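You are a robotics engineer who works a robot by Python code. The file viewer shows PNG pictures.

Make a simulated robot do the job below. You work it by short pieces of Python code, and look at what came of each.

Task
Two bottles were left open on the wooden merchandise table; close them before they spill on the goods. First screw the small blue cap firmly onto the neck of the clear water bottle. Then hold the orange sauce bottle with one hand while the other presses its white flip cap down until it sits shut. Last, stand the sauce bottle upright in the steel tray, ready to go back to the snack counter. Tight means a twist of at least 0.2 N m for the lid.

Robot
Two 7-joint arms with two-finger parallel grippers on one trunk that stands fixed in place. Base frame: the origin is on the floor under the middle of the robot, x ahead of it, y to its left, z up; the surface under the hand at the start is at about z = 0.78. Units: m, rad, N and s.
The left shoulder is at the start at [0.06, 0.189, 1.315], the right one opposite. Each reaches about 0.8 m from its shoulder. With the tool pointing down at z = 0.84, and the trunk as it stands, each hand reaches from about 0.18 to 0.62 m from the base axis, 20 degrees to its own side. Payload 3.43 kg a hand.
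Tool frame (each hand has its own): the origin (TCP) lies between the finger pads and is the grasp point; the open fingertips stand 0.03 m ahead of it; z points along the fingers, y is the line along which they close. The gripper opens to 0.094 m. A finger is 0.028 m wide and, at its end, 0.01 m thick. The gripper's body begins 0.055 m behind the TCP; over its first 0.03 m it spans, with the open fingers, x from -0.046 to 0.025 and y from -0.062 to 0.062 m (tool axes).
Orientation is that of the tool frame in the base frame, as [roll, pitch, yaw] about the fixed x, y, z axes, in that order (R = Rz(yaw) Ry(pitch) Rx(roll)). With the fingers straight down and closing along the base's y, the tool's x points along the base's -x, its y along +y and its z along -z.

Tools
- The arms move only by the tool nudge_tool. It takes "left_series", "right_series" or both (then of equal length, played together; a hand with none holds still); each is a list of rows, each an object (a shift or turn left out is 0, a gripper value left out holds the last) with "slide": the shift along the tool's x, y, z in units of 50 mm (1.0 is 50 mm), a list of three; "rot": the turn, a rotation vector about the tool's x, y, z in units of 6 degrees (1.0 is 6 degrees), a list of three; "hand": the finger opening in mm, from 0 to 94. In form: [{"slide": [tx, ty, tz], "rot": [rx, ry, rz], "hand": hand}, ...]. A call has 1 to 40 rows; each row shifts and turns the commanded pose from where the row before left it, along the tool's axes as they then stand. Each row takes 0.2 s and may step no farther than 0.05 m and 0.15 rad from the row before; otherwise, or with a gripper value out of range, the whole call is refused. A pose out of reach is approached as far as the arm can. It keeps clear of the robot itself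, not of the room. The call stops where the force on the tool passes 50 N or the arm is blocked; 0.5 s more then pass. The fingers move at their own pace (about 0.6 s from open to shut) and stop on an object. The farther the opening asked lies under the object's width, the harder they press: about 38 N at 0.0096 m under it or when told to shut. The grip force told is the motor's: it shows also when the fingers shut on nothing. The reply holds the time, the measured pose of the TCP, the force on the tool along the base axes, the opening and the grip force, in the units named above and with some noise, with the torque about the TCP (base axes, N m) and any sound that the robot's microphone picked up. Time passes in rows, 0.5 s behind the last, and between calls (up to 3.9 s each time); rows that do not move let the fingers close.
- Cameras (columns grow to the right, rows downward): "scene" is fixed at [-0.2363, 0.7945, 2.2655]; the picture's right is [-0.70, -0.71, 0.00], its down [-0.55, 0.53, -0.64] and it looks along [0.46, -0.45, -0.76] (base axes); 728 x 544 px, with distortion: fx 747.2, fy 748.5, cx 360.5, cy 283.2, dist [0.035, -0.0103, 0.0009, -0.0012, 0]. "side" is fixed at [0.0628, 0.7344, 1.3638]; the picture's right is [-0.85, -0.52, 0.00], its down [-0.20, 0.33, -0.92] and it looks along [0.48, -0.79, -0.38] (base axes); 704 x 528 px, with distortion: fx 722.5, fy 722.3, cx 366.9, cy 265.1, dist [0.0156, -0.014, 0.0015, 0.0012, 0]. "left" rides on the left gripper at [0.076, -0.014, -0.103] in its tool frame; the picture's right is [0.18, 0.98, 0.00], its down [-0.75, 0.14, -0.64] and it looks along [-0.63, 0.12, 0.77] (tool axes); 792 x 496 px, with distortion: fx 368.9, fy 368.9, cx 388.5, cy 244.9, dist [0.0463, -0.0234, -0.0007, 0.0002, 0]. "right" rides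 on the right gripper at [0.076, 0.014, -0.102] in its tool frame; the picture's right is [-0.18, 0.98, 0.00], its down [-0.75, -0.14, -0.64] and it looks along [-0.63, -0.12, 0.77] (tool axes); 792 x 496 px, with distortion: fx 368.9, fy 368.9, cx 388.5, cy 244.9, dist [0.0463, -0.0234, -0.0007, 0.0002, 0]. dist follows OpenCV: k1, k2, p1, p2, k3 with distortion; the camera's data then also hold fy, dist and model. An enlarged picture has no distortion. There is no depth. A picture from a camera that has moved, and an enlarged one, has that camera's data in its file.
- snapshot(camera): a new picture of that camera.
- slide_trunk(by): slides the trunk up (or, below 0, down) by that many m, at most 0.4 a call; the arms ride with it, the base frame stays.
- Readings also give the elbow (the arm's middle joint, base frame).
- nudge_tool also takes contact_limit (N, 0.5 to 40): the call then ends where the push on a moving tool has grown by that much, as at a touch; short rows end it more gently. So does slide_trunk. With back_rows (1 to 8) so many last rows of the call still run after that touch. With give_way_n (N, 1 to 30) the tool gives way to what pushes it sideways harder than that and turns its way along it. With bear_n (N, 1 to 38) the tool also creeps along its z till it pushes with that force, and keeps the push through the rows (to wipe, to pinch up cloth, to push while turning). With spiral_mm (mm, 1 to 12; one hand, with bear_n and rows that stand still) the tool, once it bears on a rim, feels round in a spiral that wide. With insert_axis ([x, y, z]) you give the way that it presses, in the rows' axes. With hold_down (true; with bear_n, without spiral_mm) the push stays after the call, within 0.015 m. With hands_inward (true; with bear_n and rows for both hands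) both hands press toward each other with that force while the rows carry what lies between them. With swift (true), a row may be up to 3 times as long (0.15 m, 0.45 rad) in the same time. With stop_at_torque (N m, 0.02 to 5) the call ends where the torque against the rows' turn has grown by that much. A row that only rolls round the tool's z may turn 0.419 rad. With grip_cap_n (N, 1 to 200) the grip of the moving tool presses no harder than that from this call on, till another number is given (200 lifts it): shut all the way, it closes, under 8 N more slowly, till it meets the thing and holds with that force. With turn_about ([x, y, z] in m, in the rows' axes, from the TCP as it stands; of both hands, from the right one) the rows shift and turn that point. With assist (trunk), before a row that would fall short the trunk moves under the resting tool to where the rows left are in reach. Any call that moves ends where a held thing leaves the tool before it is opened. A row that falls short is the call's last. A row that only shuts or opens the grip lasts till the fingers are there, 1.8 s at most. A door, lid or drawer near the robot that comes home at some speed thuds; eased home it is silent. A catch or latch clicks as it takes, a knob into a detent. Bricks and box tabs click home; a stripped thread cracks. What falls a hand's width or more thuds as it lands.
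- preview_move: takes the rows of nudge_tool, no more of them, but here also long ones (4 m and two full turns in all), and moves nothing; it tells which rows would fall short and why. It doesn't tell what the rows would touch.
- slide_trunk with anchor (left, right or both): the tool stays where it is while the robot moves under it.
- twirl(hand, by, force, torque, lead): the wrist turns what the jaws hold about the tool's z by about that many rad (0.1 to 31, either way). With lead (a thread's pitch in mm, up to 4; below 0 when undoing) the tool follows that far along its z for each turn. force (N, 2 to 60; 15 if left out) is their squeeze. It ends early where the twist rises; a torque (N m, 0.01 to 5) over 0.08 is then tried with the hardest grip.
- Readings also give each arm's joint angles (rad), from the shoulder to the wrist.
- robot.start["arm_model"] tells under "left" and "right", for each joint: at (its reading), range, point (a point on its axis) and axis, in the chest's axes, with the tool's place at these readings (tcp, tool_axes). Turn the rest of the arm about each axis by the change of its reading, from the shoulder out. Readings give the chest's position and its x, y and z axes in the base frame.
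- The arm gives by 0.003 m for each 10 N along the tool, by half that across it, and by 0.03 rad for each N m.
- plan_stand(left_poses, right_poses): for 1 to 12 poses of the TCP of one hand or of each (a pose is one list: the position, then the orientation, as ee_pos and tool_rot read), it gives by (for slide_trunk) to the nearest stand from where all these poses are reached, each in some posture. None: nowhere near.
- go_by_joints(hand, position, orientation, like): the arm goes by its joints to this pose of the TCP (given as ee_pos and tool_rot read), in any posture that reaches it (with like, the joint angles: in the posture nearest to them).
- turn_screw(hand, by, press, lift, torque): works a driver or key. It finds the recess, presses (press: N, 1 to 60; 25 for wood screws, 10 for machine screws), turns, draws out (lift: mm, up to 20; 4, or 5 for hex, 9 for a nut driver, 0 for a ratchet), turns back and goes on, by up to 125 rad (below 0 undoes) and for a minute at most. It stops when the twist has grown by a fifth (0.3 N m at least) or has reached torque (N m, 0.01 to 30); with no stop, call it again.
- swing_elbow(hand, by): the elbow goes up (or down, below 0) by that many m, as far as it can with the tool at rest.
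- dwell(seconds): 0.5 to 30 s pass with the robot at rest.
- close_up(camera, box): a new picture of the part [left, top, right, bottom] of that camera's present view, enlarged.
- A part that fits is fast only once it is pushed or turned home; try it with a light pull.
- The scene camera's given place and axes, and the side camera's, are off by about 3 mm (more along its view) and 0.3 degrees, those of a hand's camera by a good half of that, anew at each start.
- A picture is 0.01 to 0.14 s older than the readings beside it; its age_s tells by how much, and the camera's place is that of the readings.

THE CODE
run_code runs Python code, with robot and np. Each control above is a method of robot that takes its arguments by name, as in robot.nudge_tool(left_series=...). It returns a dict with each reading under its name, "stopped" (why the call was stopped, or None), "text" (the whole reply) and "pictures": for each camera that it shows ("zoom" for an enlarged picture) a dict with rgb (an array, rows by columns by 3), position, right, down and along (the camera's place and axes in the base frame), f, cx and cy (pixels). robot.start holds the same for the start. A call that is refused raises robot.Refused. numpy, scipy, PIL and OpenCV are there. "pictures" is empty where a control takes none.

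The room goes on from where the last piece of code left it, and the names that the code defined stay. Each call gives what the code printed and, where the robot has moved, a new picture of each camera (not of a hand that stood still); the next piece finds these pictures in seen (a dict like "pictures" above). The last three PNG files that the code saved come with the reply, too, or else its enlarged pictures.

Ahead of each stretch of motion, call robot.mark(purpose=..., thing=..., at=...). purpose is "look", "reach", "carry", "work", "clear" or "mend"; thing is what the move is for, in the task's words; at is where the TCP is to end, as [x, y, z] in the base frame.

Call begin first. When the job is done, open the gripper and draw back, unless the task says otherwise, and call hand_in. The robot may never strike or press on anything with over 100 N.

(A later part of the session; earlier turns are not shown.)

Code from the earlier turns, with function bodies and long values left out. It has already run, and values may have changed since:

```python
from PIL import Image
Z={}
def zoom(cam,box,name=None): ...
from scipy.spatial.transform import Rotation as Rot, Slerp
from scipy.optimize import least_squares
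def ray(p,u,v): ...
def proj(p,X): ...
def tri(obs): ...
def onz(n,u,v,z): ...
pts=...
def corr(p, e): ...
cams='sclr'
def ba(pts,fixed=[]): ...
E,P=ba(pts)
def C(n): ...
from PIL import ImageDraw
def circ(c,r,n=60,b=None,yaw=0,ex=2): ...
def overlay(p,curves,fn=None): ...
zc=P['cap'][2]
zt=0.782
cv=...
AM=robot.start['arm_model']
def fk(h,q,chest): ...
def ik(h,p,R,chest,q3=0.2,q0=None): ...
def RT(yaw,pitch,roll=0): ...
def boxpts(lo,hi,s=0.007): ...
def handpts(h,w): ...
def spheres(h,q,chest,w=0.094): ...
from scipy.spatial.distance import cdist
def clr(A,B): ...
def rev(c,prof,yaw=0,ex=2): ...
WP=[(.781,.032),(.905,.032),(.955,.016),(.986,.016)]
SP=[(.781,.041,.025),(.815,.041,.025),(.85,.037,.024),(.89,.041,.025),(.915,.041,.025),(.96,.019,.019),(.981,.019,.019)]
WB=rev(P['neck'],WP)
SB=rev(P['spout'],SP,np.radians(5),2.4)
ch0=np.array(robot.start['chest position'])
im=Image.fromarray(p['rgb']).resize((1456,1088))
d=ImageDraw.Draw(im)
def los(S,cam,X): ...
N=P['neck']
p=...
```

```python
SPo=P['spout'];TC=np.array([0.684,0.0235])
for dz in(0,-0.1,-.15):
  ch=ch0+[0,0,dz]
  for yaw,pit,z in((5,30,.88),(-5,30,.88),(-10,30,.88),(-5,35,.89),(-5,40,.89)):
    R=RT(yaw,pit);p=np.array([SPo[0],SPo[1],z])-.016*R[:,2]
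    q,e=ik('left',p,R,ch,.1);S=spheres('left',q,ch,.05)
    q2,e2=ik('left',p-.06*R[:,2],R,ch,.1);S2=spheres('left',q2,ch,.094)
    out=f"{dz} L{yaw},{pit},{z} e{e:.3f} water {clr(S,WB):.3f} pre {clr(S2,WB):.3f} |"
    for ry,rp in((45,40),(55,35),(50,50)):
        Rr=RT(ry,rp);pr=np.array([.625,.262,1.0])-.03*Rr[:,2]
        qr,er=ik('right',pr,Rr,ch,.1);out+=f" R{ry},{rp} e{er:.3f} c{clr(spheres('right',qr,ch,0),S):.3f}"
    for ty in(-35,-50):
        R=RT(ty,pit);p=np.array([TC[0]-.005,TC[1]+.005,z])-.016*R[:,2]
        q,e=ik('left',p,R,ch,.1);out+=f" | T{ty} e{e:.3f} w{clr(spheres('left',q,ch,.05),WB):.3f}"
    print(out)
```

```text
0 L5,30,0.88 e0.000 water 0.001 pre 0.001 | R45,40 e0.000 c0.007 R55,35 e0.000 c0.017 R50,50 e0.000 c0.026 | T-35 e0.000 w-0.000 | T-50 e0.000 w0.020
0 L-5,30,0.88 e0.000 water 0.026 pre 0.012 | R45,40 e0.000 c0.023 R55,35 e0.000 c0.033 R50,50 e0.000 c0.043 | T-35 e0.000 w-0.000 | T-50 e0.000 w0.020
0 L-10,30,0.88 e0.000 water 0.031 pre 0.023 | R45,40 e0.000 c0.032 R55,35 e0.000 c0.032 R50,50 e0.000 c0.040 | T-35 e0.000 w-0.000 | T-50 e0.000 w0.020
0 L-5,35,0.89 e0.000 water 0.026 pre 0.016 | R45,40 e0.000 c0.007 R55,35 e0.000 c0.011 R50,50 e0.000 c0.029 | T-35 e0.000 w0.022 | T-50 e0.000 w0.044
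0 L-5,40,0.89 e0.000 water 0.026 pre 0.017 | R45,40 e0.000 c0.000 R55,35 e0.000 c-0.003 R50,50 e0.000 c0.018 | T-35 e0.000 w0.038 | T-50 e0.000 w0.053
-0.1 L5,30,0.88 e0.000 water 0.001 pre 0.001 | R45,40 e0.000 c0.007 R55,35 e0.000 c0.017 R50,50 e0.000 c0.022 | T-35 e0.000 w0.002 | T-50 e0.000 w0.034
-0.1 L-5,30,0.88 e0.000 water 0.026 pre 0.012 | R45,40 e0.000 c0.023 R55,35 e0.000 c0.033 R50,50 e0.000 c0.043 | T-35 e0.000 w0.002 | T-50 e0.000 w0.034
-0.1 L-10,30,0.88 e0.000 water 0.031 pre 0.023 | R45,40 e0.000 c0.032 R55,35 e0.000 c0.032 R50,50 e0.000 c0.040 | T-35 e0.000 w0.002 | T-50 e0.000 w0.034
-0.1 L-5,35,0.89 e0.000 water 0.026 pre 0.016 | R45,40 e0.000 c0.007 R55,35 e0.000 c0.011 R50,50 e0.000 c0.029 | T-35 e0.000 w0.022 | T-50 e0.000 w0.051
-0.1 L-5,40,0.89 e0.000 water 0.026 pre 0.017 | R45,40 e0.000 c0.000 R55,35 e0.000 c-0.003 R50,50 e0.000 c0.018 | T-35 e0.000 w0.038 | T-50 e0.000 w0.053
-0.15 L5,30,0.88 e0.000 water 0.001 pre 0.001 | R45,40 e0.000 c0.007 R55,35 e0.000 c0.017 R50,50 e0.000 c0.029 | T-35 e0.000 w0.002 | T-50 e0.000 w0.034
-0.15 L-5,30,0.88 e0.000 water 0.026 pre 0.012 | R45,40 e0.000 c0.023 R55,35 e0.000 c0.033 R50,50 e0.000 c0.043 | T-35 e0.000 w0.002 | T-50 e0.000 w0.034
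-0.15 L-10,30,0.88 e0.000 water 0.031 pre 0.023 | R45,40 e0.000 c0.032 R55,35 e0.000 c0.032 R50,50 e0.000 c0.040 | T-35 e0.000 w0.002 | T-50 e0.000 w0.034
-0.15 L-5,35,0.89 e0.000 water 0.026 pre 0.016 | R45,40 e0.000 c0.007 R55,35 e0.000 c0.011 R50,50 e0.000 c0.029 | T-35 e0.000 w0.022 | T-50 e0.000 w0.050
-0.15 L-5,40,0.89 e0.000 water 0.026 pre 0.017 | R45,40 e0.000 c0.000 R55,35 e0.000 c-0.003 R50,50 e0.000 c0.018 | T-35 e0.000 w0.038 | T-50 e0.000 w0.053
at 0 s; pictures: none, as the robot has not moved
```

```python
from scipy.interpolate import CubicSpline, PchipInterpolator
last=robot.start
def pose(h,r=None):
    r=r or last
    return np.array(r[h+'_ee_pos']),Rot.from_euler('xyz',r[h+'_tool_rot']).as_matrix()
def ease(n):
    t=np.arange(1,n+1)/n;return t*t*(3-2*t)
def torows(p0,R0,poses,hand=None):
    rows=[];p,R=p0,R0
    for i,(a,B) in enumerate(poses):
        row={'slide':[float(x) for x in R.T@(a-p)/.05],'rot':[float(x) for x in np.degrees(Rot.from_matrix(R.T@B).as_rotvec())/6]}
        if hand is not None: row['hand']=float(hand[i] if np.ndim(hand) else hand)
        rows.append(row);p,R=a,B
    return rows
def path(wps,n,ts=None):
    Ps=np.array([w[0] for w in wps]);R0=wps[0][1]
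    V=np.array([Rot.from_matrix(R0.T@w[1]).as_rotvec() for w in wps])
    if ts is None:
        d=np.linalg.norm(np.diff(Ps,axis=0),axis=1)+.1*np.linalg.norm(np.diff(V,axis=0),axis=1)+1e-9
        ts=np.r_[0,np.cumsum(d)]/d.sum()
    f=PchipInterpolator(ts,np.c_[Ps,V])
    return [(x[:3],R0@Rot.from_rotvec(x[3:]).as_matrix()) for x in f(ease(n))]
def mx(rows): return round(max(np.linalg.norm(r['slide']) for r in rows)*.05,4),round(np.radians(max(np.linalg.norm(r['rot']) for r in rows)*6),3)
def do(f,**k):
    global last
    r=f(**k);last=r;print(r['text']);return r
def sim(h,poses,w,obs,ch=None,q3=None):
    q=np.array(last[h+'_joint angles']);ch=np.array(last['chest position']) if ch is None else ch;out=[]
    for i,(p,R) in enumerate(poses):
        q,e=ik(h,p,R,ch,q[2] if q3 is None else q3,q);S=spheres(h,q,ch,w);out.append(S)
        print(i,p.round(3),q.round(2),round(e,4),[round(clr(S,o[i] if isinstance(o,list) else o),3) for o in obs])
    return out
RLw=RT(-35,30);GW=np.array([N[0],N[1],.853])-.010*RLw[:,2]
preW=GW-.075*RLw[:,2]
p0,R0=pose('left')
PL=path([(p0,R0),(np.array([.385,.235,1.03]),RT(8,72,8)),(np.array([.385,.215,.945]),RT(-12,47)),(preW,RLw)],20,[0,.42,.75,1])
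sim('left',PL,.094,[WB,SB])
rl=torows(p0,R0,PL)
RRc=RT(110,90);capxy=P['cap'][:2]
p0,R0=pose('right')
PR=path([(p0,R0),(np.array([*capxy,.86]),RRc)],20)
rr=torows(p0,R0,PR,np.linspace(94,56,20))
print(mx(rl),mx(rr))
print(robot.preview_move(left_series=rl,right_series=rr)['text'])
```

```text
0 [0.354 0.22  1.231] [ 0.1   0.14  0.11  2.19 -0.    0.7  -0.1 ] 0.0 [np.float64(0.229), np.float64(0.33)]
1 [0.356 0.221 1.218] [ 0.1   0.17  0.11  2.21 -0.01  0.64 -0.1 ] 0.0 [np.float64(0.216), np.float64(0.319)]
2 [0.36  0.224 1.199] [ 0.11  0.22  0.11  2.23 -0.02  0.55 -0.09] 0.0 [np.float64(0.197), np.float64(0.303)]
3 [0.365 0.227 1.174] [ 0.11  0.29  0.11  2.26 -0.04  0.43 -0.07] 0.0 [np.float64(0.173), np.float64(0.284)]
4 [0.37  0.23  1.145] [ 0.11  0.38  0.11  2.28 -0.08  0.29 -0.04] 0.0 [np.float64(0.145), np.float64(0.263)]
5 [0.376 0.232 1.115] [ 0.12  0.48  0.11  2.3  -0.18  0.12  0.06] 0.0 [np.float64(0.117), np.float64(0.242)]
6 [0.38  0.234 1.084] [ 0.13  0.59  0.11  2.32  0.31 -0.06 -0.44] 0.0 [np.float64(0.09), np.float64(0.225)]
7 [0.384 0.235 1.055] [ 0.13  0.7   0.11  2.33  0.04 -0.24 -0.17] 0.0 [np.float64(0.069), np.float64(0.212)]
8 [0.385 0.235 1.028] [ 0.14  0.81  0.11  2.35 -0.   -0.44 -0.14] 0.0 [np.float64(0.056), np.float64(0.202)]
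9 [0.385 0.233 1.005] [ 0.15  0.92  0.11  2.36 -0.05 -0.65 -0.12] 0.0 [np.float64(0.051), np.float64(0.193)]
10 [0.385 0.229 0.985] [ 0.18  1.04  0.11  2.37 -0.12 -0.88 -0.14] 0.0 [np.float64(0.048), np.float64(0.189)]
11 [0.385 0.224 0.968] [ 0.22  1.17  0.11  2.35 -0.2  -1.08 -0.18] 0.0 [np.float64(0.041), np.float64(0.183)]
12 [0.385 0.218 0.952] [ 0.26  1.29  0.11  2.31 -0.3  -1.24 -0.24] 0.0 [np.float64(0.036), np.float64(0.175)]
13 [0.385 0.211 0.938] [ 0.3   1.38  0.11  2.25 -0.39 -1.33 -0.31] 0.0 [np.float64(0.032), np.float64(0.167)]
14 [0.387 0.203 0.925] [ 0.34  1.46  0.11  2.18 -0.51 -1.37 -0.36] 0.0 [np.float64(0.028), np.float64(0.158)]
15 [0.39  0.194 0.915] [ 0.38  1.52  0.11  2.11 -0.62 -1.38 -0.4 ] 0.0 [np.float64(0.026), np.float64(0.149)]
16 [0.393 0.186 0.906] [ 0.4   1.56  0.11  2.04 -0.72 -1.37 -0.43] 0.0 [np.float64(0.026), np.float64(0.141)]
17 [0.395 0.179 0.9  ] [ 0.41  1.59  0.11  1.98 -0.8  -1.36 -0.44] 0.0 [np.float64(0.028), np.float64(0.136)]
18 [0.397 0.175 0.897] [ 0.42  1.61  0.11  1.94 -0.85 -1.35 -0.44] 0.0 [np.float64(0.03), np.float64(0.133)]
19 [0.397 0.173 0.896] [ 0.42  1.61  0.11  1.93 -0.86 -1.35 -0.44] 0.0 [np.float64(0.03), np.float64(0.133)]
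(np.float64(0.0312), np.float64(0.124)) (np.float64(0.0269), np.float64(0.143))
every row is in reach
at 0 s; pictures: scene, side
```

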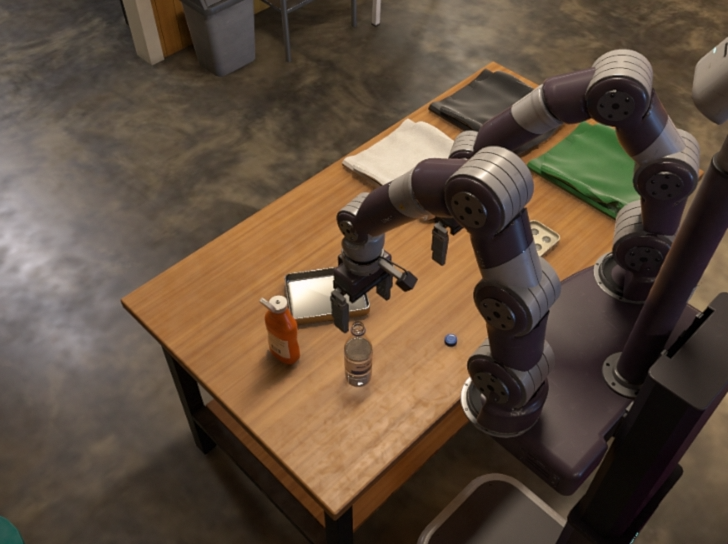

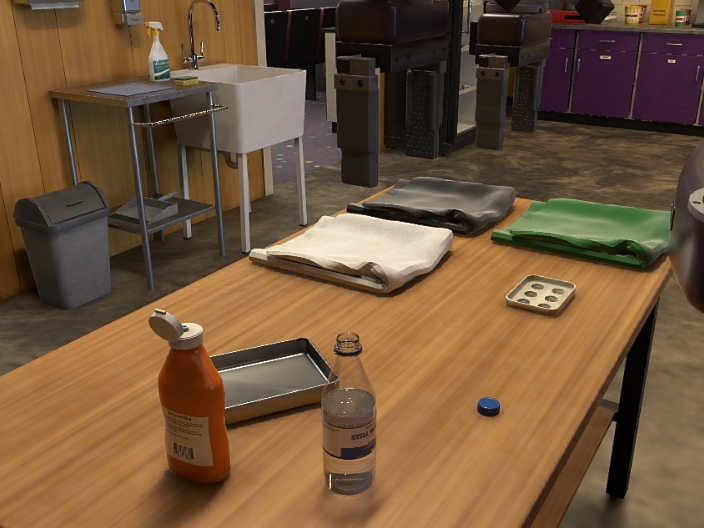

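```python
def sim(h,poses,w,obs,ch=None,q3=None,quiet=False):
    q=np.array(last[h+'_joint angles']);ch=np.array(last['chest position'])+[.002,0,0] if ch is None else ch;out=[];Q=[]
    for i,(p,R) in enumerate(poses):
        q,e=ik(h,p,R,ch,q[2] if q3 is None else q3,q);S=spheres(h,q,ch,w[i] if np.ndim(w) else w);out.append(S);Q.append(q)
        if not quiet: print(i,p.round(3),q.round(2),round(e,4),[float(round(clr(S,o[i] if isinstance(o,list) else o),3)) for o in obs])
    return out,np.array(Q)
p0,R0=pose('left');best=None
for y in (0,2,4,6,10,12,14):
    PLx=path([(p0,R0),(np.array([.385,.235,1.03]),RT(y,72,y)),(np.array([.385,.215,.945]),RT(-12,47)),(preW,RLw)],20,[0,.42,.75,1])
    _,Q=sim('left',PLx,.094,[],quiet=True);c=np.abs(np.diff(Q[:10,4])).max()
    if best is None or c<best[0]:best=(c,y,PLx)
print(best[:2]);rl=torows(p0,R0,best[2])
robot.mark(purpose='reach',thing='small blue cap (right hand) and clear water bottle (left hand)',at=[float(capxy[0]),float(capxy[1]),.86])
r=do(robot.nudge_tool,left_series=rl,right_series=rr)
print(preW,capxy)
```

```text
(np.float64(0.08914282186059765), 4)
clock: 5.0
left_ee_pos: [0.3849, 0.2323, 0.9866]
left_tool_rot: [-3.136, 0.505, 3.084]
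left_contact_force: [-0.4, 0.1, 0.6]
left_ft_torque: [0.03, 0.0, 0.0]
left_gripper_width: 0.0941
left_finger_force: 0.0
left_joint angles: [0.218, 0.3, 1.168, 1.726, -0.262, -0.557, -0.019]
left_elbow: [0.2654, 0.235, 1.4402]
left hand out of reach, approached as far as the arm can: row 12 (row 12: joint 3, 7 at its end (1 is at the shoulder); short by 0.019 m and 0.122 rad)
right_ee_pos: [0.3632, -0.0768, 0.9829]
right_tool_rot: [3.139, 0.001, -1.898]
right_contact_force: [0.2, 1.1, 0.0]
right_ft_torque: [0.01, 0.03, 0.03]
right_gripper_width: 0.0723
right_finger_force: 0.0
right_joint angles: [-0.353, 0.635, 0.597, 1.794, 0.007, 0.113, -0.897]
right_elbow: [0.3002, -0.1005, 1.4557]
left joints allow a turn about the tool's z of: [0.0, -6.109]
right joints allow a turn about the tool's z of: [3.84, -2.094]
trunk travel left (down, up): [-0.887, 0.103]
chest position: [0.002, -0.0004, 1.3056]
chest axes: [[1.0, 0.0, -0.0016], [0.0, 1.0, -0.0006], [0.0016, 0.0006, 1.0]]
[0.3974 0.173  0.8955] [ 0.3727 -0.0988]
at 5 s; pictures: scene, right, left, side
```

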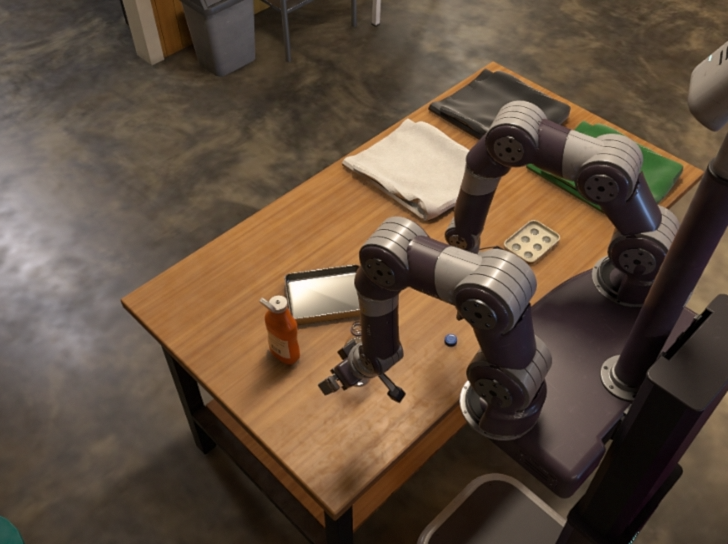

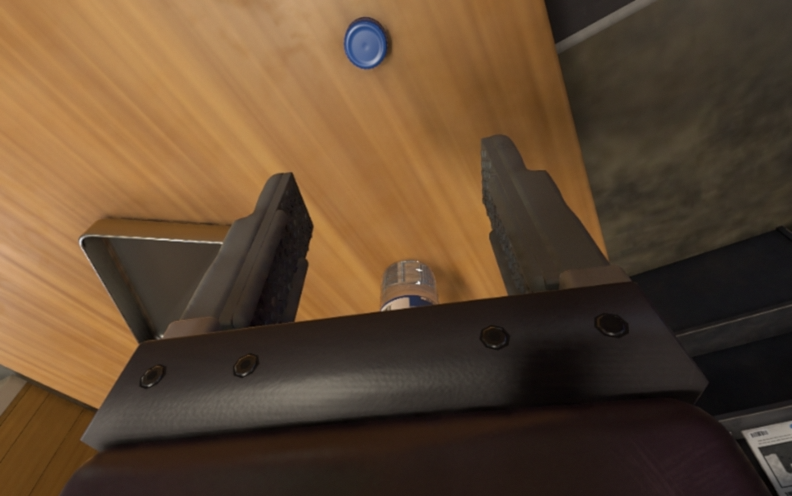

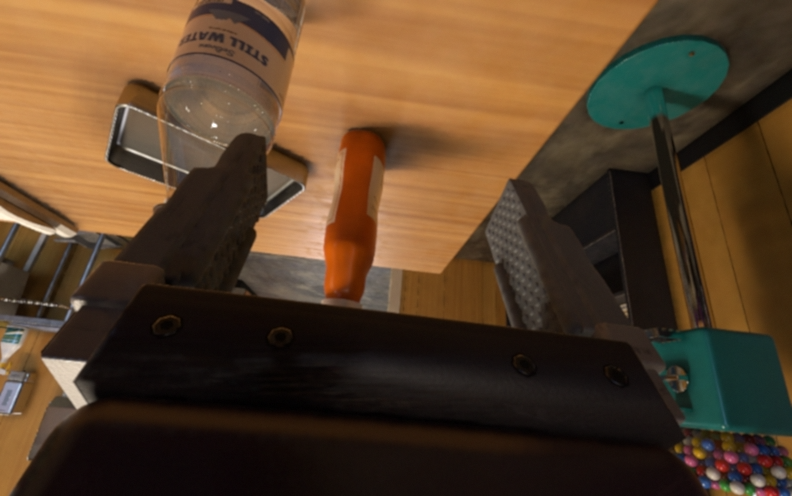

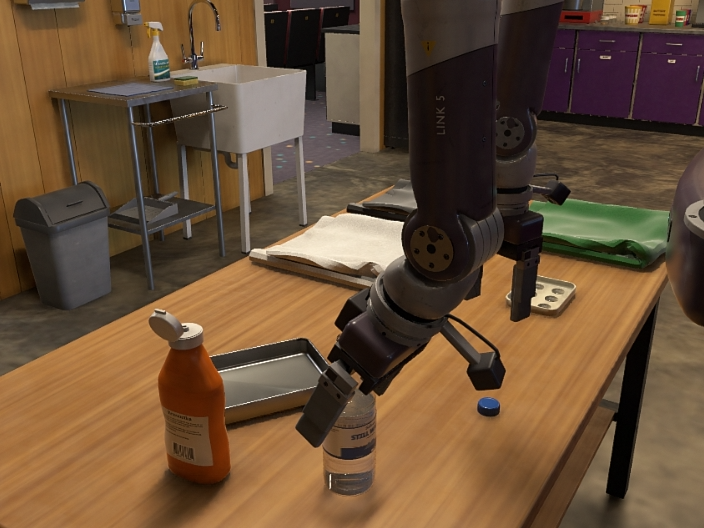

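```python
p=zoom('right',[325,10,410,75],'r_cap2')
p=zoom('left',[290,115,430,315],'l_sauce2')
p0,R0=pose('left')
PL=path([(p0,R0),(np.array([.385,.215,.945]),RT(-12,47)),(preW,RLw)],10)
rl=torows(p0,R0,PL)
p0,R0=pose('right')
PR=path([(p0,R0),(np.array([*capxy,.85]),RRc)],10)
rr=torows(p0,R0,PR,np.linspace(72,56,10))
print(mx(rl),mx(rr))
print(robot.preview_move(left_series=rl,right_series=rr)['text'])
```

```text
(np.float64(0.016), np.float64(0.115)) (np.float64(0.02), np.float64(0.1))
every row is in reach
at 5 s; pictures: scene, side, r_cap2.png, l_sauce2.png
```

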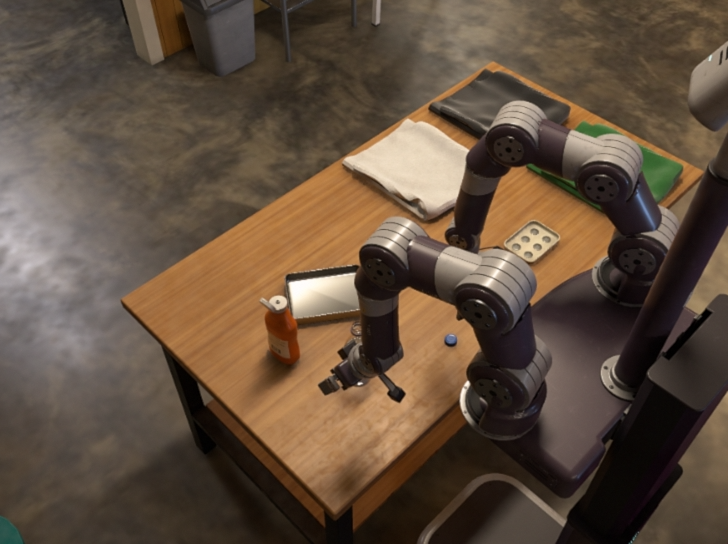

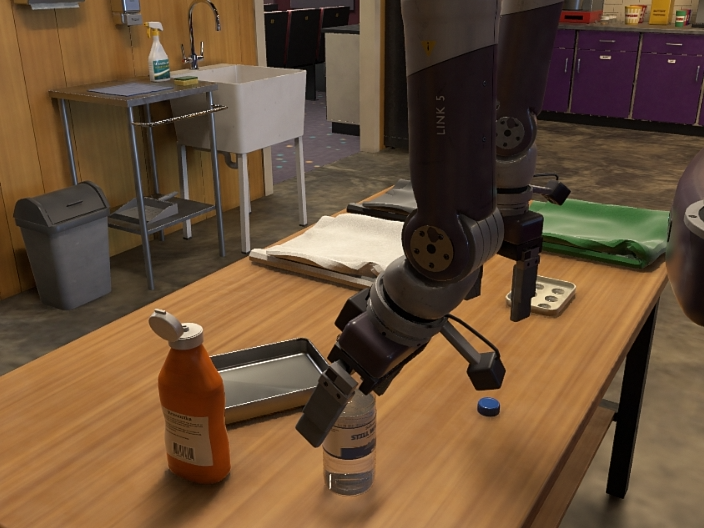

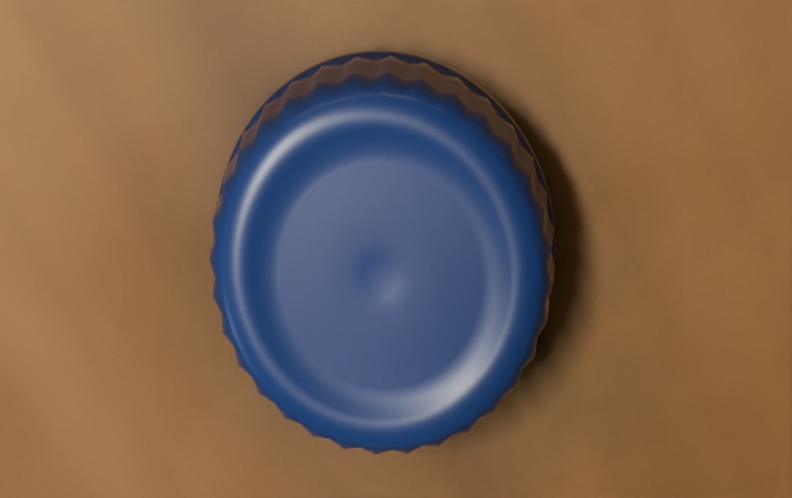

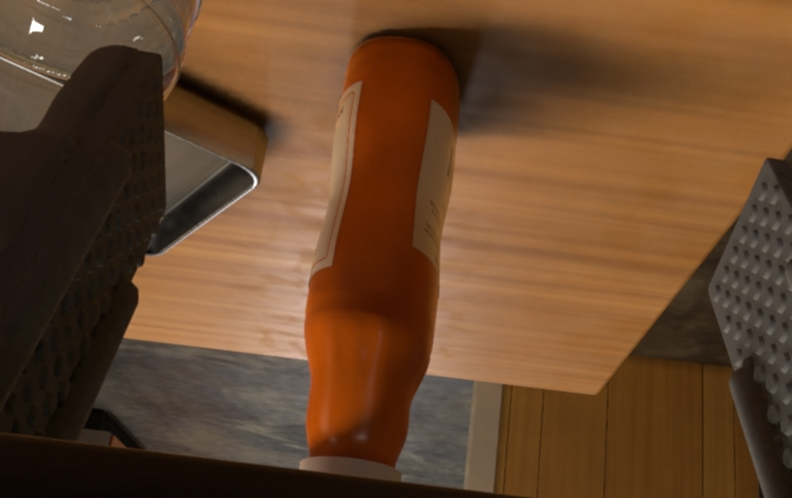

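```python
pts['cap'].append(('r_cap2',380,277))
E,P=ba(pts);capxy=P['cap'][:2]
p0,R0=pose('right')
PR=path([(p0,R0),(np.array([*capxy,.85]),RRc)],10)
rr=torows(p0,R0,PR,np.linspace(72,56,10))
robot.mark(purpose='reach',thing='small blue cap (right hand) and clear water bottle (left hand)',at=[float(capxy[0]),float(capxy[1]),.85])
r=do(robot.nudge_tool,left_series=rl,right_series=rr)
def err(h,p,R):
    a,B=pose(h);print(h,'err mm',(a-p)*1000,'deg',np.degrees(Rot.from_matrix(B@R.T).as_rotvec()))
err('left',preW,RLw);err('right',*PR[-1])
```

```text
cap [ 0.371  -0.0984  0.7955] [0.5209 0.5479 2.1605]
neck [0.4563 0.1307 0.9792] [0.76   0.7283 1.4814]
spout [0.6289 0.209  0.9815] [1.3863 0.956  1.7602]
tab [0.6255 0.2444 1.0186] [2.0072 1.3091 2.1789]
t1 [ 0.5709 -0.017   0.8096] [1.5316 1.2612 2.6404]
t2 [0.7921 0.0641 0.8125] [2.7154 1.2383 3.1957]
t3 [0.6737 0.1417 0.8163] [3.8115 1.94   5.4395]
cost 6.53668955650077 {'s': (array([ 0.0446, -0.1449, -0.0352]), array([0.3143, 0.4539, 3.6782])), 'c': (array([-0.1068, -0.1509,  0.0872]), array([-0.4911,  0.4895, -0.5534])), 'l': (array([ 0.0518, -0.0058, -0.0016]), array([ 0.1258, -0.7307, -1.5065])), 'r': (array([ 0.0715, -0.0296,  0.0798]), array([-0.3285,  0.2782, -1.5461]))}
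clock: 8.4
left_ee_pos: [0.3958, 0.1726, 0.8954]
left_tool_rot: [3.139, 1.045, 2.53]
left_contact_force: [0.3, 0.5, 0.7]
left_ft_torque: [0.01, 0.0, 0.01]
left_gripper_width: 0.0941
left_finger_force: 0.1
left_joint angles: [0.417, 0.953, 1.295, 1.11, -0.932, -1.168, -0.206]
left_elbow: [0.272, 0.2815, 1.2698]
right_ee_pos: [0.3704, -0.0993, 0.8511]
right_tool_rot: [3.141, 0.0, -1.224]
right_contact_force: [-0.3, -0.5, 0.7]
right_ft_torque: [0.01, 0.04, -0.01]
right_gripper_width: 0.0549
right_finger_force: 0.0
right_joint angles: [-0.281, 1.035, 0.696, 1.41, -0.272, -0.002, -1.365]
right_elbow: [0.3375, -0.1105, 1.3269]
left joints allow a turn about the tool's z of: [2.967, -3.316]
right joints allow a turn about the tool's z of: [6.283, -4.189]
trunk travel left (down, up): [-0.877, 0.113]
chest position: [0.0022, -0.0002, 1.3056]
chest axes: [[1.0, 0.0, -0.0017], [0.0, 1.0, -0.0007], [0.0017, 0.0007, 1.0]]
left err mm [-1.5674 -0.3741 -0.1   ] deg [0.1332 0.0604 0.0869]
right err mm [-0.6296 -0.8801  1.1   ] deg [-0.0116  0.0319 -0.13  ]
at 8 s; pictures: scene, right, left, side
```

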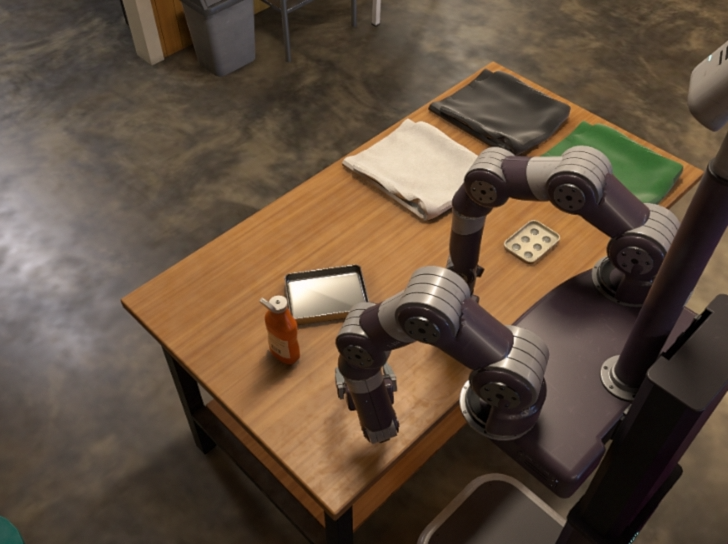

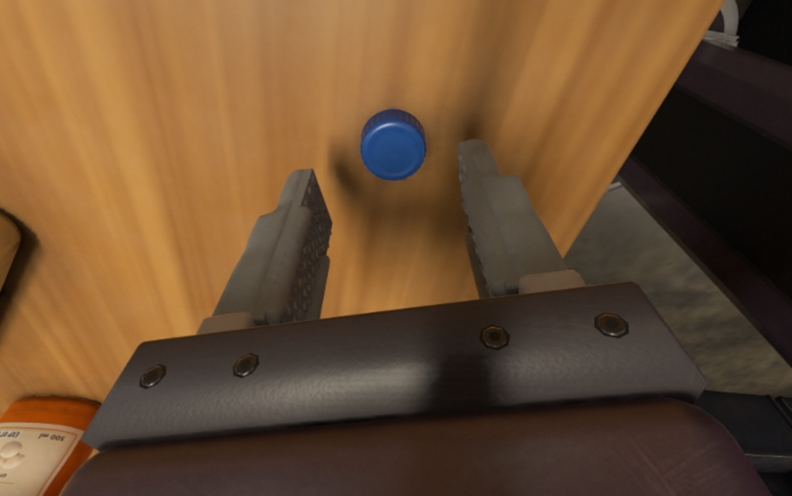

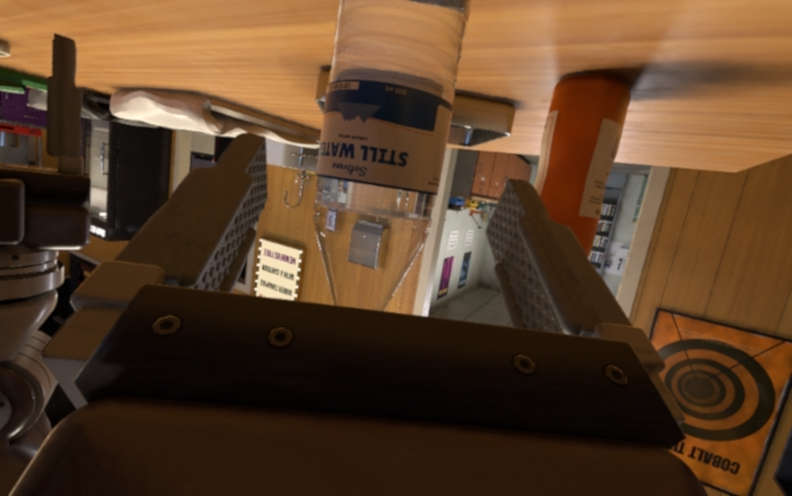

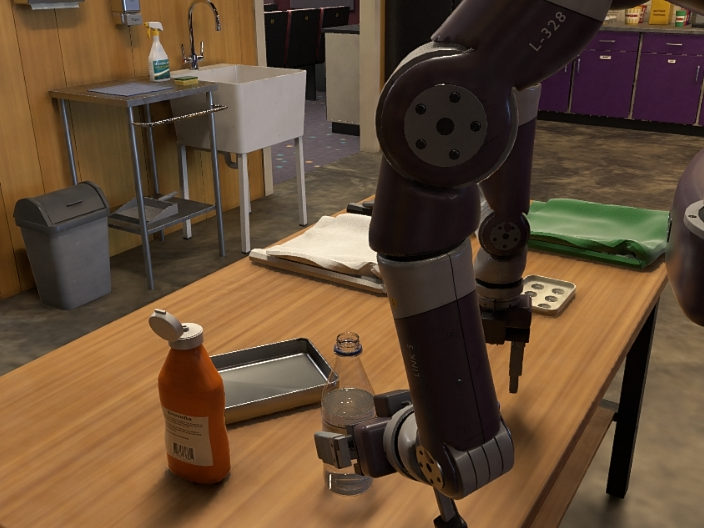

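```python
p=zoom('right',[275,95,515,245],'r_cap3')
p=zoom('side',[485,340,555,410],'s_f')
p=zoom('left',[230,0,560,320],'l_w2')
cv=[circ([*P['neck'][:2],z],r) for z,r in ((0.837,.0322),(0.885,.0322))]
overlay(C('l_w2'),cv,'l_w2.png')
pr,Rr=pose('right');w=last['right_gripper_width']
def tips(p,R,w):
    return [np.array([[.014,s*w/2,.03],[.014,s*(w/2+.01),.03],[-.014,s*(w/2+.01),.03],[-.014,s*w/2,.03],[.014,s*w/2,.03],[.014,s*w/2,0]])@R.T+p for s in(1,-1)]
overlay(C('r_cap3'),[circ(P['cap'],.015),circ(P['cap'],.0005),circ(P['cap']-[0,0,.0125],.0157)]+tips(pr,Rr,w),'r_cap3.png')
overlay(C('s_f'),tips(pr,Rr,w),'s_f.png')
```

```text
at 8 s; pictures: l_w2.png, r_cap3.png, s_f.png
```

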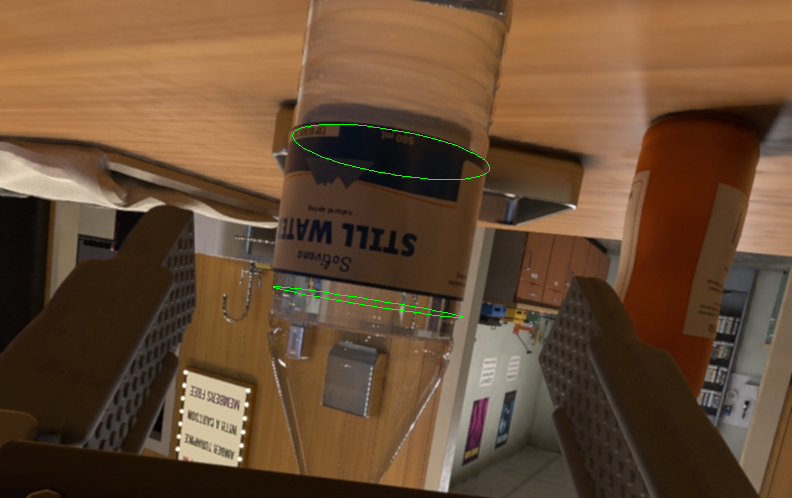

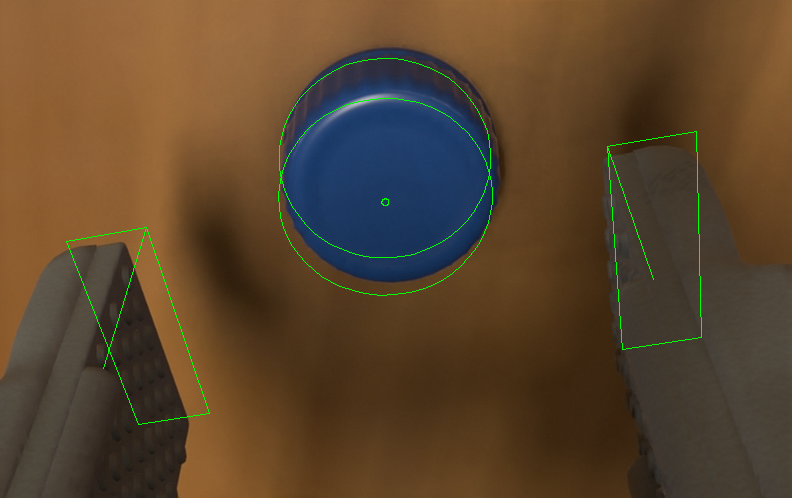

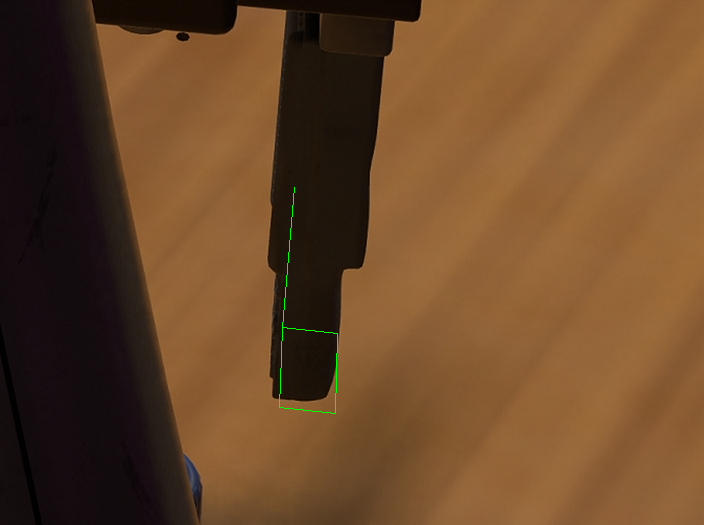

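```python
pts['cap'].append(('r_cap3',389,191))
FX=[(pr+Rr@np.array([.0135,0,.0295]),'r_cap3',365,199,.0005),(pr+Rr@np.array([-.0135,.0281,.0295]),'s_f',273,398,.0007)]
E,P=ba(pts)
E,P=ba(pts,FX)
overlay(C('r_cap3'),[circ(P['cap']-[0,0,.001],.0148),circ(P['cap'],.0005),circ(P['cap']-[0,0,.0125],.0157)]+tips(pr,Rr,.0562),'r_cap3.png')
cv=[circ([*P['neck'][:2],z],r) for z,r in ((0.837,.0322),(0.880,.0322))]
overlay(C('l_w2'),cv+tips(*pose('left'),.094),'l_w2.png');
```

```text
cap [ 0.3712 -0.099   0.7934] [0.4442 0.438  1.688 ]
neck [0.4564 0.1309 0.9784] [0.7294 0.6607 1.3559]
spout [0.6291 0.2093 0.9808] [1.36   0.8886 1.6903]
tab [0.6256 0.2448 1.018 ] [1.9928 1.2571 2.1384]
t1 [ 0.5714 -0.0172  0.8081] [1.4668 1.2392 2.423 ]
t2 [0.7925 0.0642 0.8116] [2.6866 1.1968 3.1318]
t3 [0.6739 0.142  0.8155] [3.7977 1.9069 5.4021]
cost 8.371302373046982 {'s': (array([-0.0162, -0.1418,  0.0266]), array([0.2132, 0.4173, 3.107 ])), 'c': (array([-0.1236, -0.1504,  0.1116]), array([-0.6279,  0.5219, -1.7008])), 'l': (array([0.0615, 0.0053, 0.0056]), array([ 0.3492, -0.909 , -1.3951])), 'r': (array([ 0.0793, -0.0082,  0.0835]), array([-0.8543,  0.2168, -2.0515]))}
cap [ 0.3705 -0.0992  0.7935] [0.3395 0.3725 0.7672]
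neck [0.4556 0.131  0.979 ] [0.6452 0.5875 0.9492]
spout [0.6283 0.2094 0.9813] [1.3165 0.8067 1.4927]
tab [0.6248 0.2448 1.0185] [1.9645 1.1969 2.0168]
t1 [ 0.5705 -0.0171  0.8086] [1.4219 1.2183 2.0234]
t2 [0.7916 0.0643 0.8119] [2.6677 1.1615 2.9456]
t3 [0.6728 0.1421 0.8162] [3.7705 1.8705 5.2942]
cost 12.006065163503257 {'s': (array([-0.017 , -0.102 ,  0.0321]), array([0.3705, 0.1134, 2.1283])), 'c': (array([-0.1304, -0.1306,  0.1035]), array([-0.6807,  0.5119, -2.2054])), 'l': (array([0.0741, 0.0098, 0.0145]), array([ 0.4814, -1.1147, -1.8779])), 'r': (array([ 0.1069, -0.1042,  0.0124]), array([ 0.2086,  0.2255, -2.8052]))}
at 8 s; pictures: r_cap3.png, l_w2.png
```

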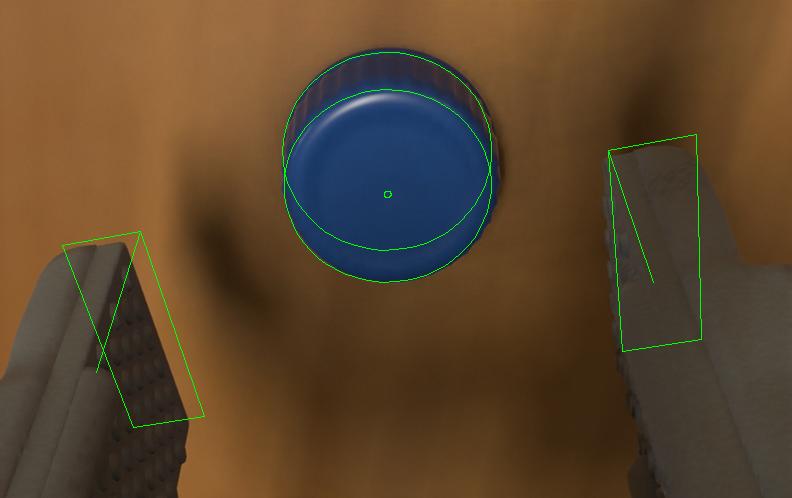

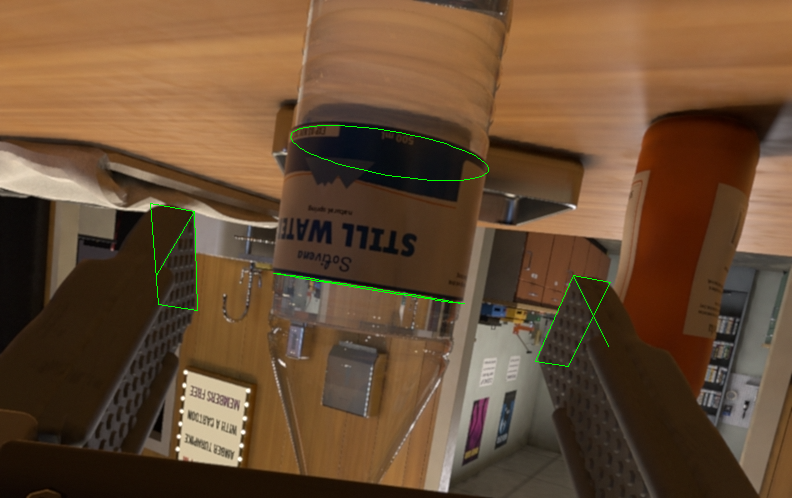

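```python
N=P['neck'].copy();capxy=P['cap'][:2].copy()
GW=np.array([N[0],N[1],.853])-.010*RLw[:,2]
GC=np.array([*capxy,.8132])
p0,R0=pose('left');rl=torows(p0,R0,path([(p0,R0),(GW,RLw)],7),[94,94,94,94,90,86,82])
p0,R0=pose('right');rr=torows(p0,R0,path([(p0,R0),(GC,RRc)],7))
robot.mark(purpose='reach',thing='small blue cap (right hand) and clear water bottle (left hand)',at=[float(x) for x in GC])
r=do(robot.nudge_tool,left_series=rl,right_series=rr)
err('left',GW,RLw);err('right',GC,RRc)
```

```text
clock: 10.1
left_ee_pos: [0.4489, 0.1356, 0.8571]
left_tool_rot: [-3.135, 1.047, 2.538]
left_contact_force: [-0.3, 0.0, 0.5]
left_ft_torque: [-0.02, 0.0, 0.01]
left_gripper_width: 0.0819
left_finger_force: 0.0
left_joint angles: [0.195, 1.166, 1.157, 0.915, -0.768, -1.115, -0.077]
left_elbow: [0.2936, 0.234, 1.2332]
right_ee_pos: [0.3704, -0.0989, 0.8119]
right_tool_rot: [3.14, 0.0, -1.224]
right_contact_force: [-0.3, -0.5, 0.9]
right_ft_torque: [0.02, 0.0, 0.0]
right_gripper_width: 0.0549
right_finger_force: 0.0
right_joint angles: [-0.279, 1.157, 0.712, 1.272, -0.278, -0.002, -1.36]
right_elbow: [0.3353, -0.1121, 1.2927]
left joints allow a turn about the tool's z of: [3.142, -3.142]
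right joints allow a turn about the tool's z of: [6.283, -4.189]
trunk travel left (down, up): [-0.877, 0.113]
chest position: [0.0022, 0.0015, 1.3054]
chest axes: [[1.0, 0.0, -0.002], [0.0, 1.0, -0.0005], [0.002, 0.0005, 1.0]]
left err mm [ 0.4276 -0.3924 -0.9   ] deg [-0.1487  0.1171  0.0896]
right err mm [-0.1459  0.3356 -1.3   ] deg [-0.0311  0.0858 -0.13  ]
at 10 s; pictures: scene, right, left, side
```

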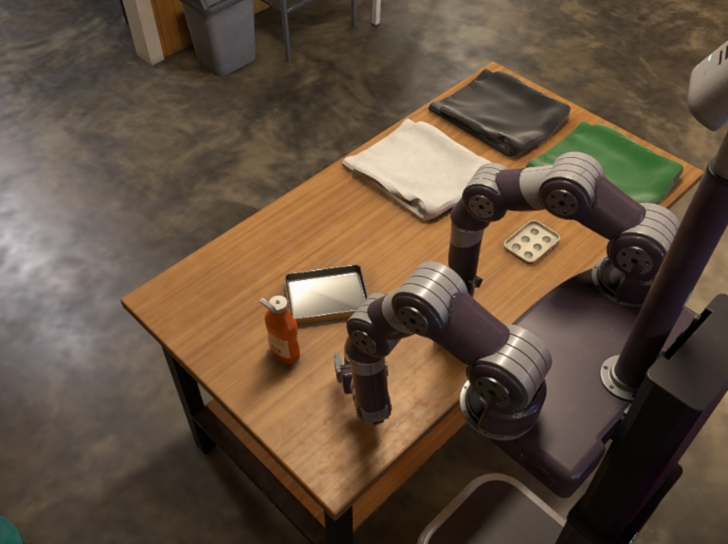

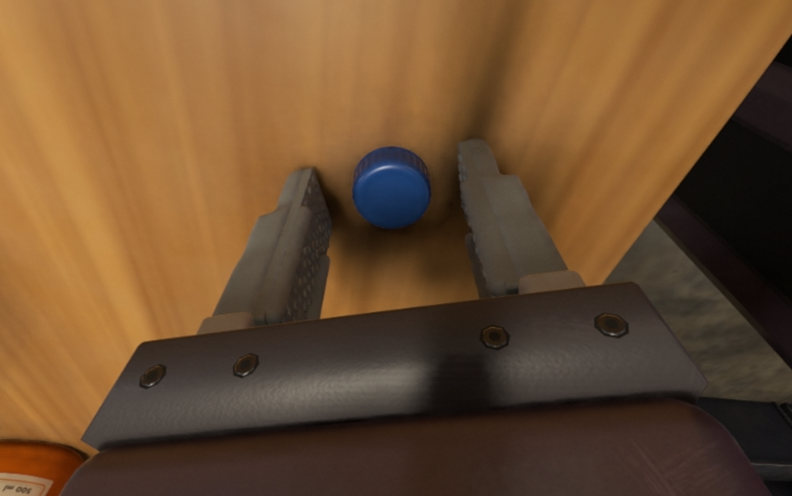

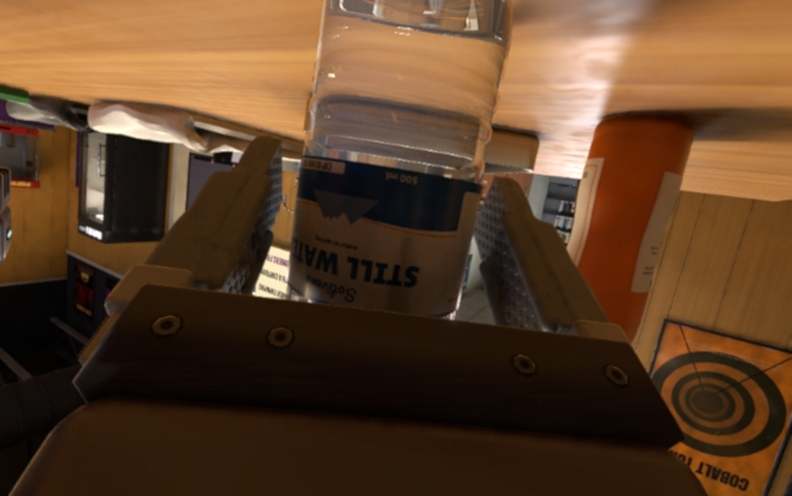

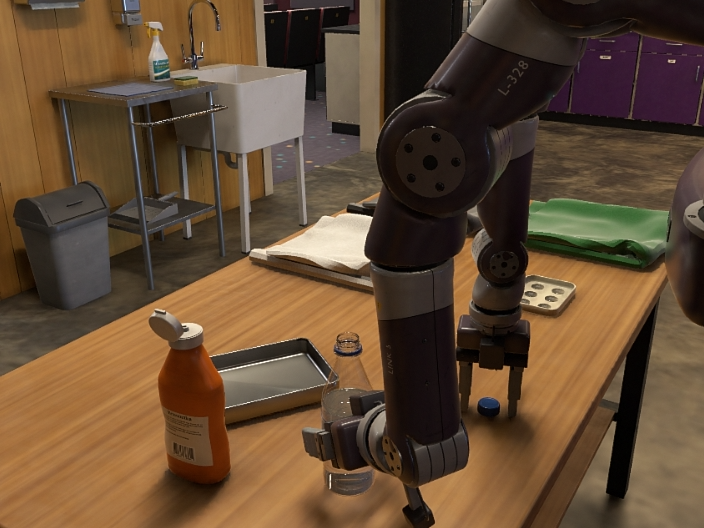

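```python
p=zoom('side',[450,375,530,435],'s_f2')
p=zoom('right',[275,115,515,265],'r_cap4')
p=zoom('side',[318,322,378,367],'s_neck0')
```

```text
at 10 s; pictures: s_f2.png, r_cap4.png, s_neck0.png
```

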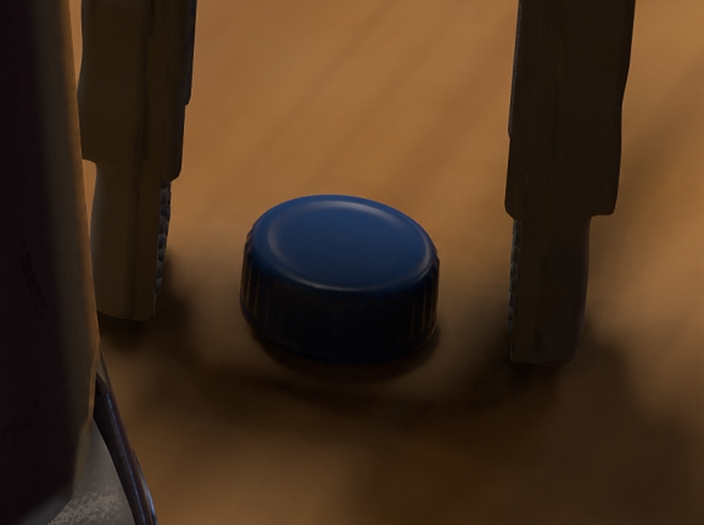

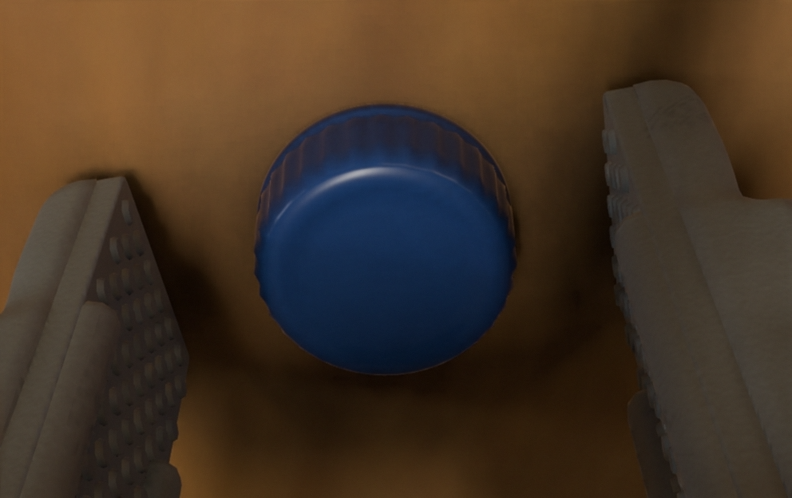

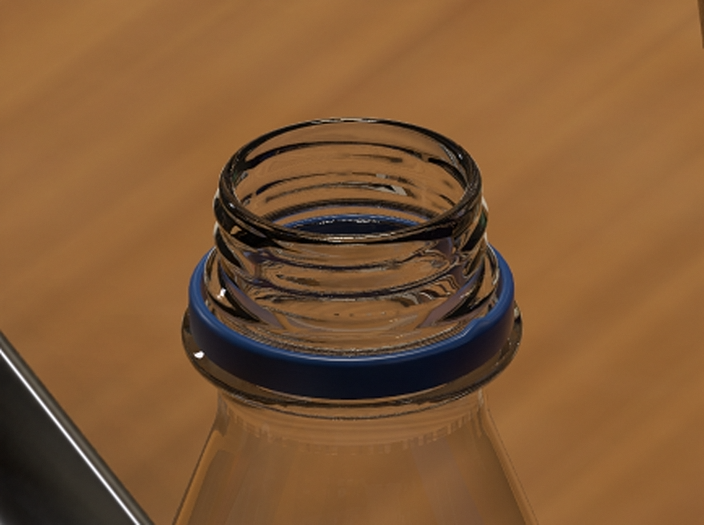

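```python
robot.mark(purpose='reach',thing='small blue cap (right hand) and clear water bottle (left hand)',at=[float(x) for x in GC])
r=do(robot.nudge_tool,left_series=[{'hand':0}],right_series=[{'hand':0}],grip_cap_n=16)
p=zoom('side',[450,375,530,435],'s_f3')
p=zoom('right',[275,115,515,265],'r_cap5')
p=zoom('side',[318,322,378,367],'s_neck1')
```

```text
clock: 11.7
left_ee_pos: [0.449, 0.1351, 0.8574]
left_tool_rot: [-3.135, 1.044, 2.538]
left_contact_force: [0.3, 0.5, 0.6]
left_mean force: [-0.01, -0.05, 0.12]
left_ft_torque: [-0.05, 0.01, 0.03]
left_gripper_width: 0.0673
left_finger_force: 15.2
left_joint angles: [0.192, 1.162, 1.159, 0.918, -0.764, -1.115, -0.075]
left_elbow: [0.2939, 0.2337, 1.2337]
right_ee_pos: [0.3714, -0.0998, 0.8134]
right_tool_rot: [3.141, -0.002, -1.216]
right_contact_force: [0.0, 0.0, -0.3]
right_mean force: [0.03, 0.14, 0.07]
right_ft_torque: [-0.02, 0.01, 0.0]
right_gripper_width: 0.0312
right_finger_force: 14.9
right_joint angles: [-0.281, 1.141, 0.744, 1.248, -0.283, 0.007, -1.361]
right_elbow: [0.3329, -0.1107, 1.2897]
left joints allow a turn about the tool's z of: [3.142, -3.142]
right joints allow a turn about the tool's z of: [6.283, -4.189]
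trunk travel left (down, up): [-0.877, 0.113]
chest position: [0.0022, 0.0017, 1.3054]
chest axes: [[1.0, 0.0, -0.002], [0.0, 1.0, -0.0007], [0.002, 0.0007, 1.0]]
at 12 s; pictures: scene, right, left, side, s_f3.png, r_cap5.png, s_neck1.png
```

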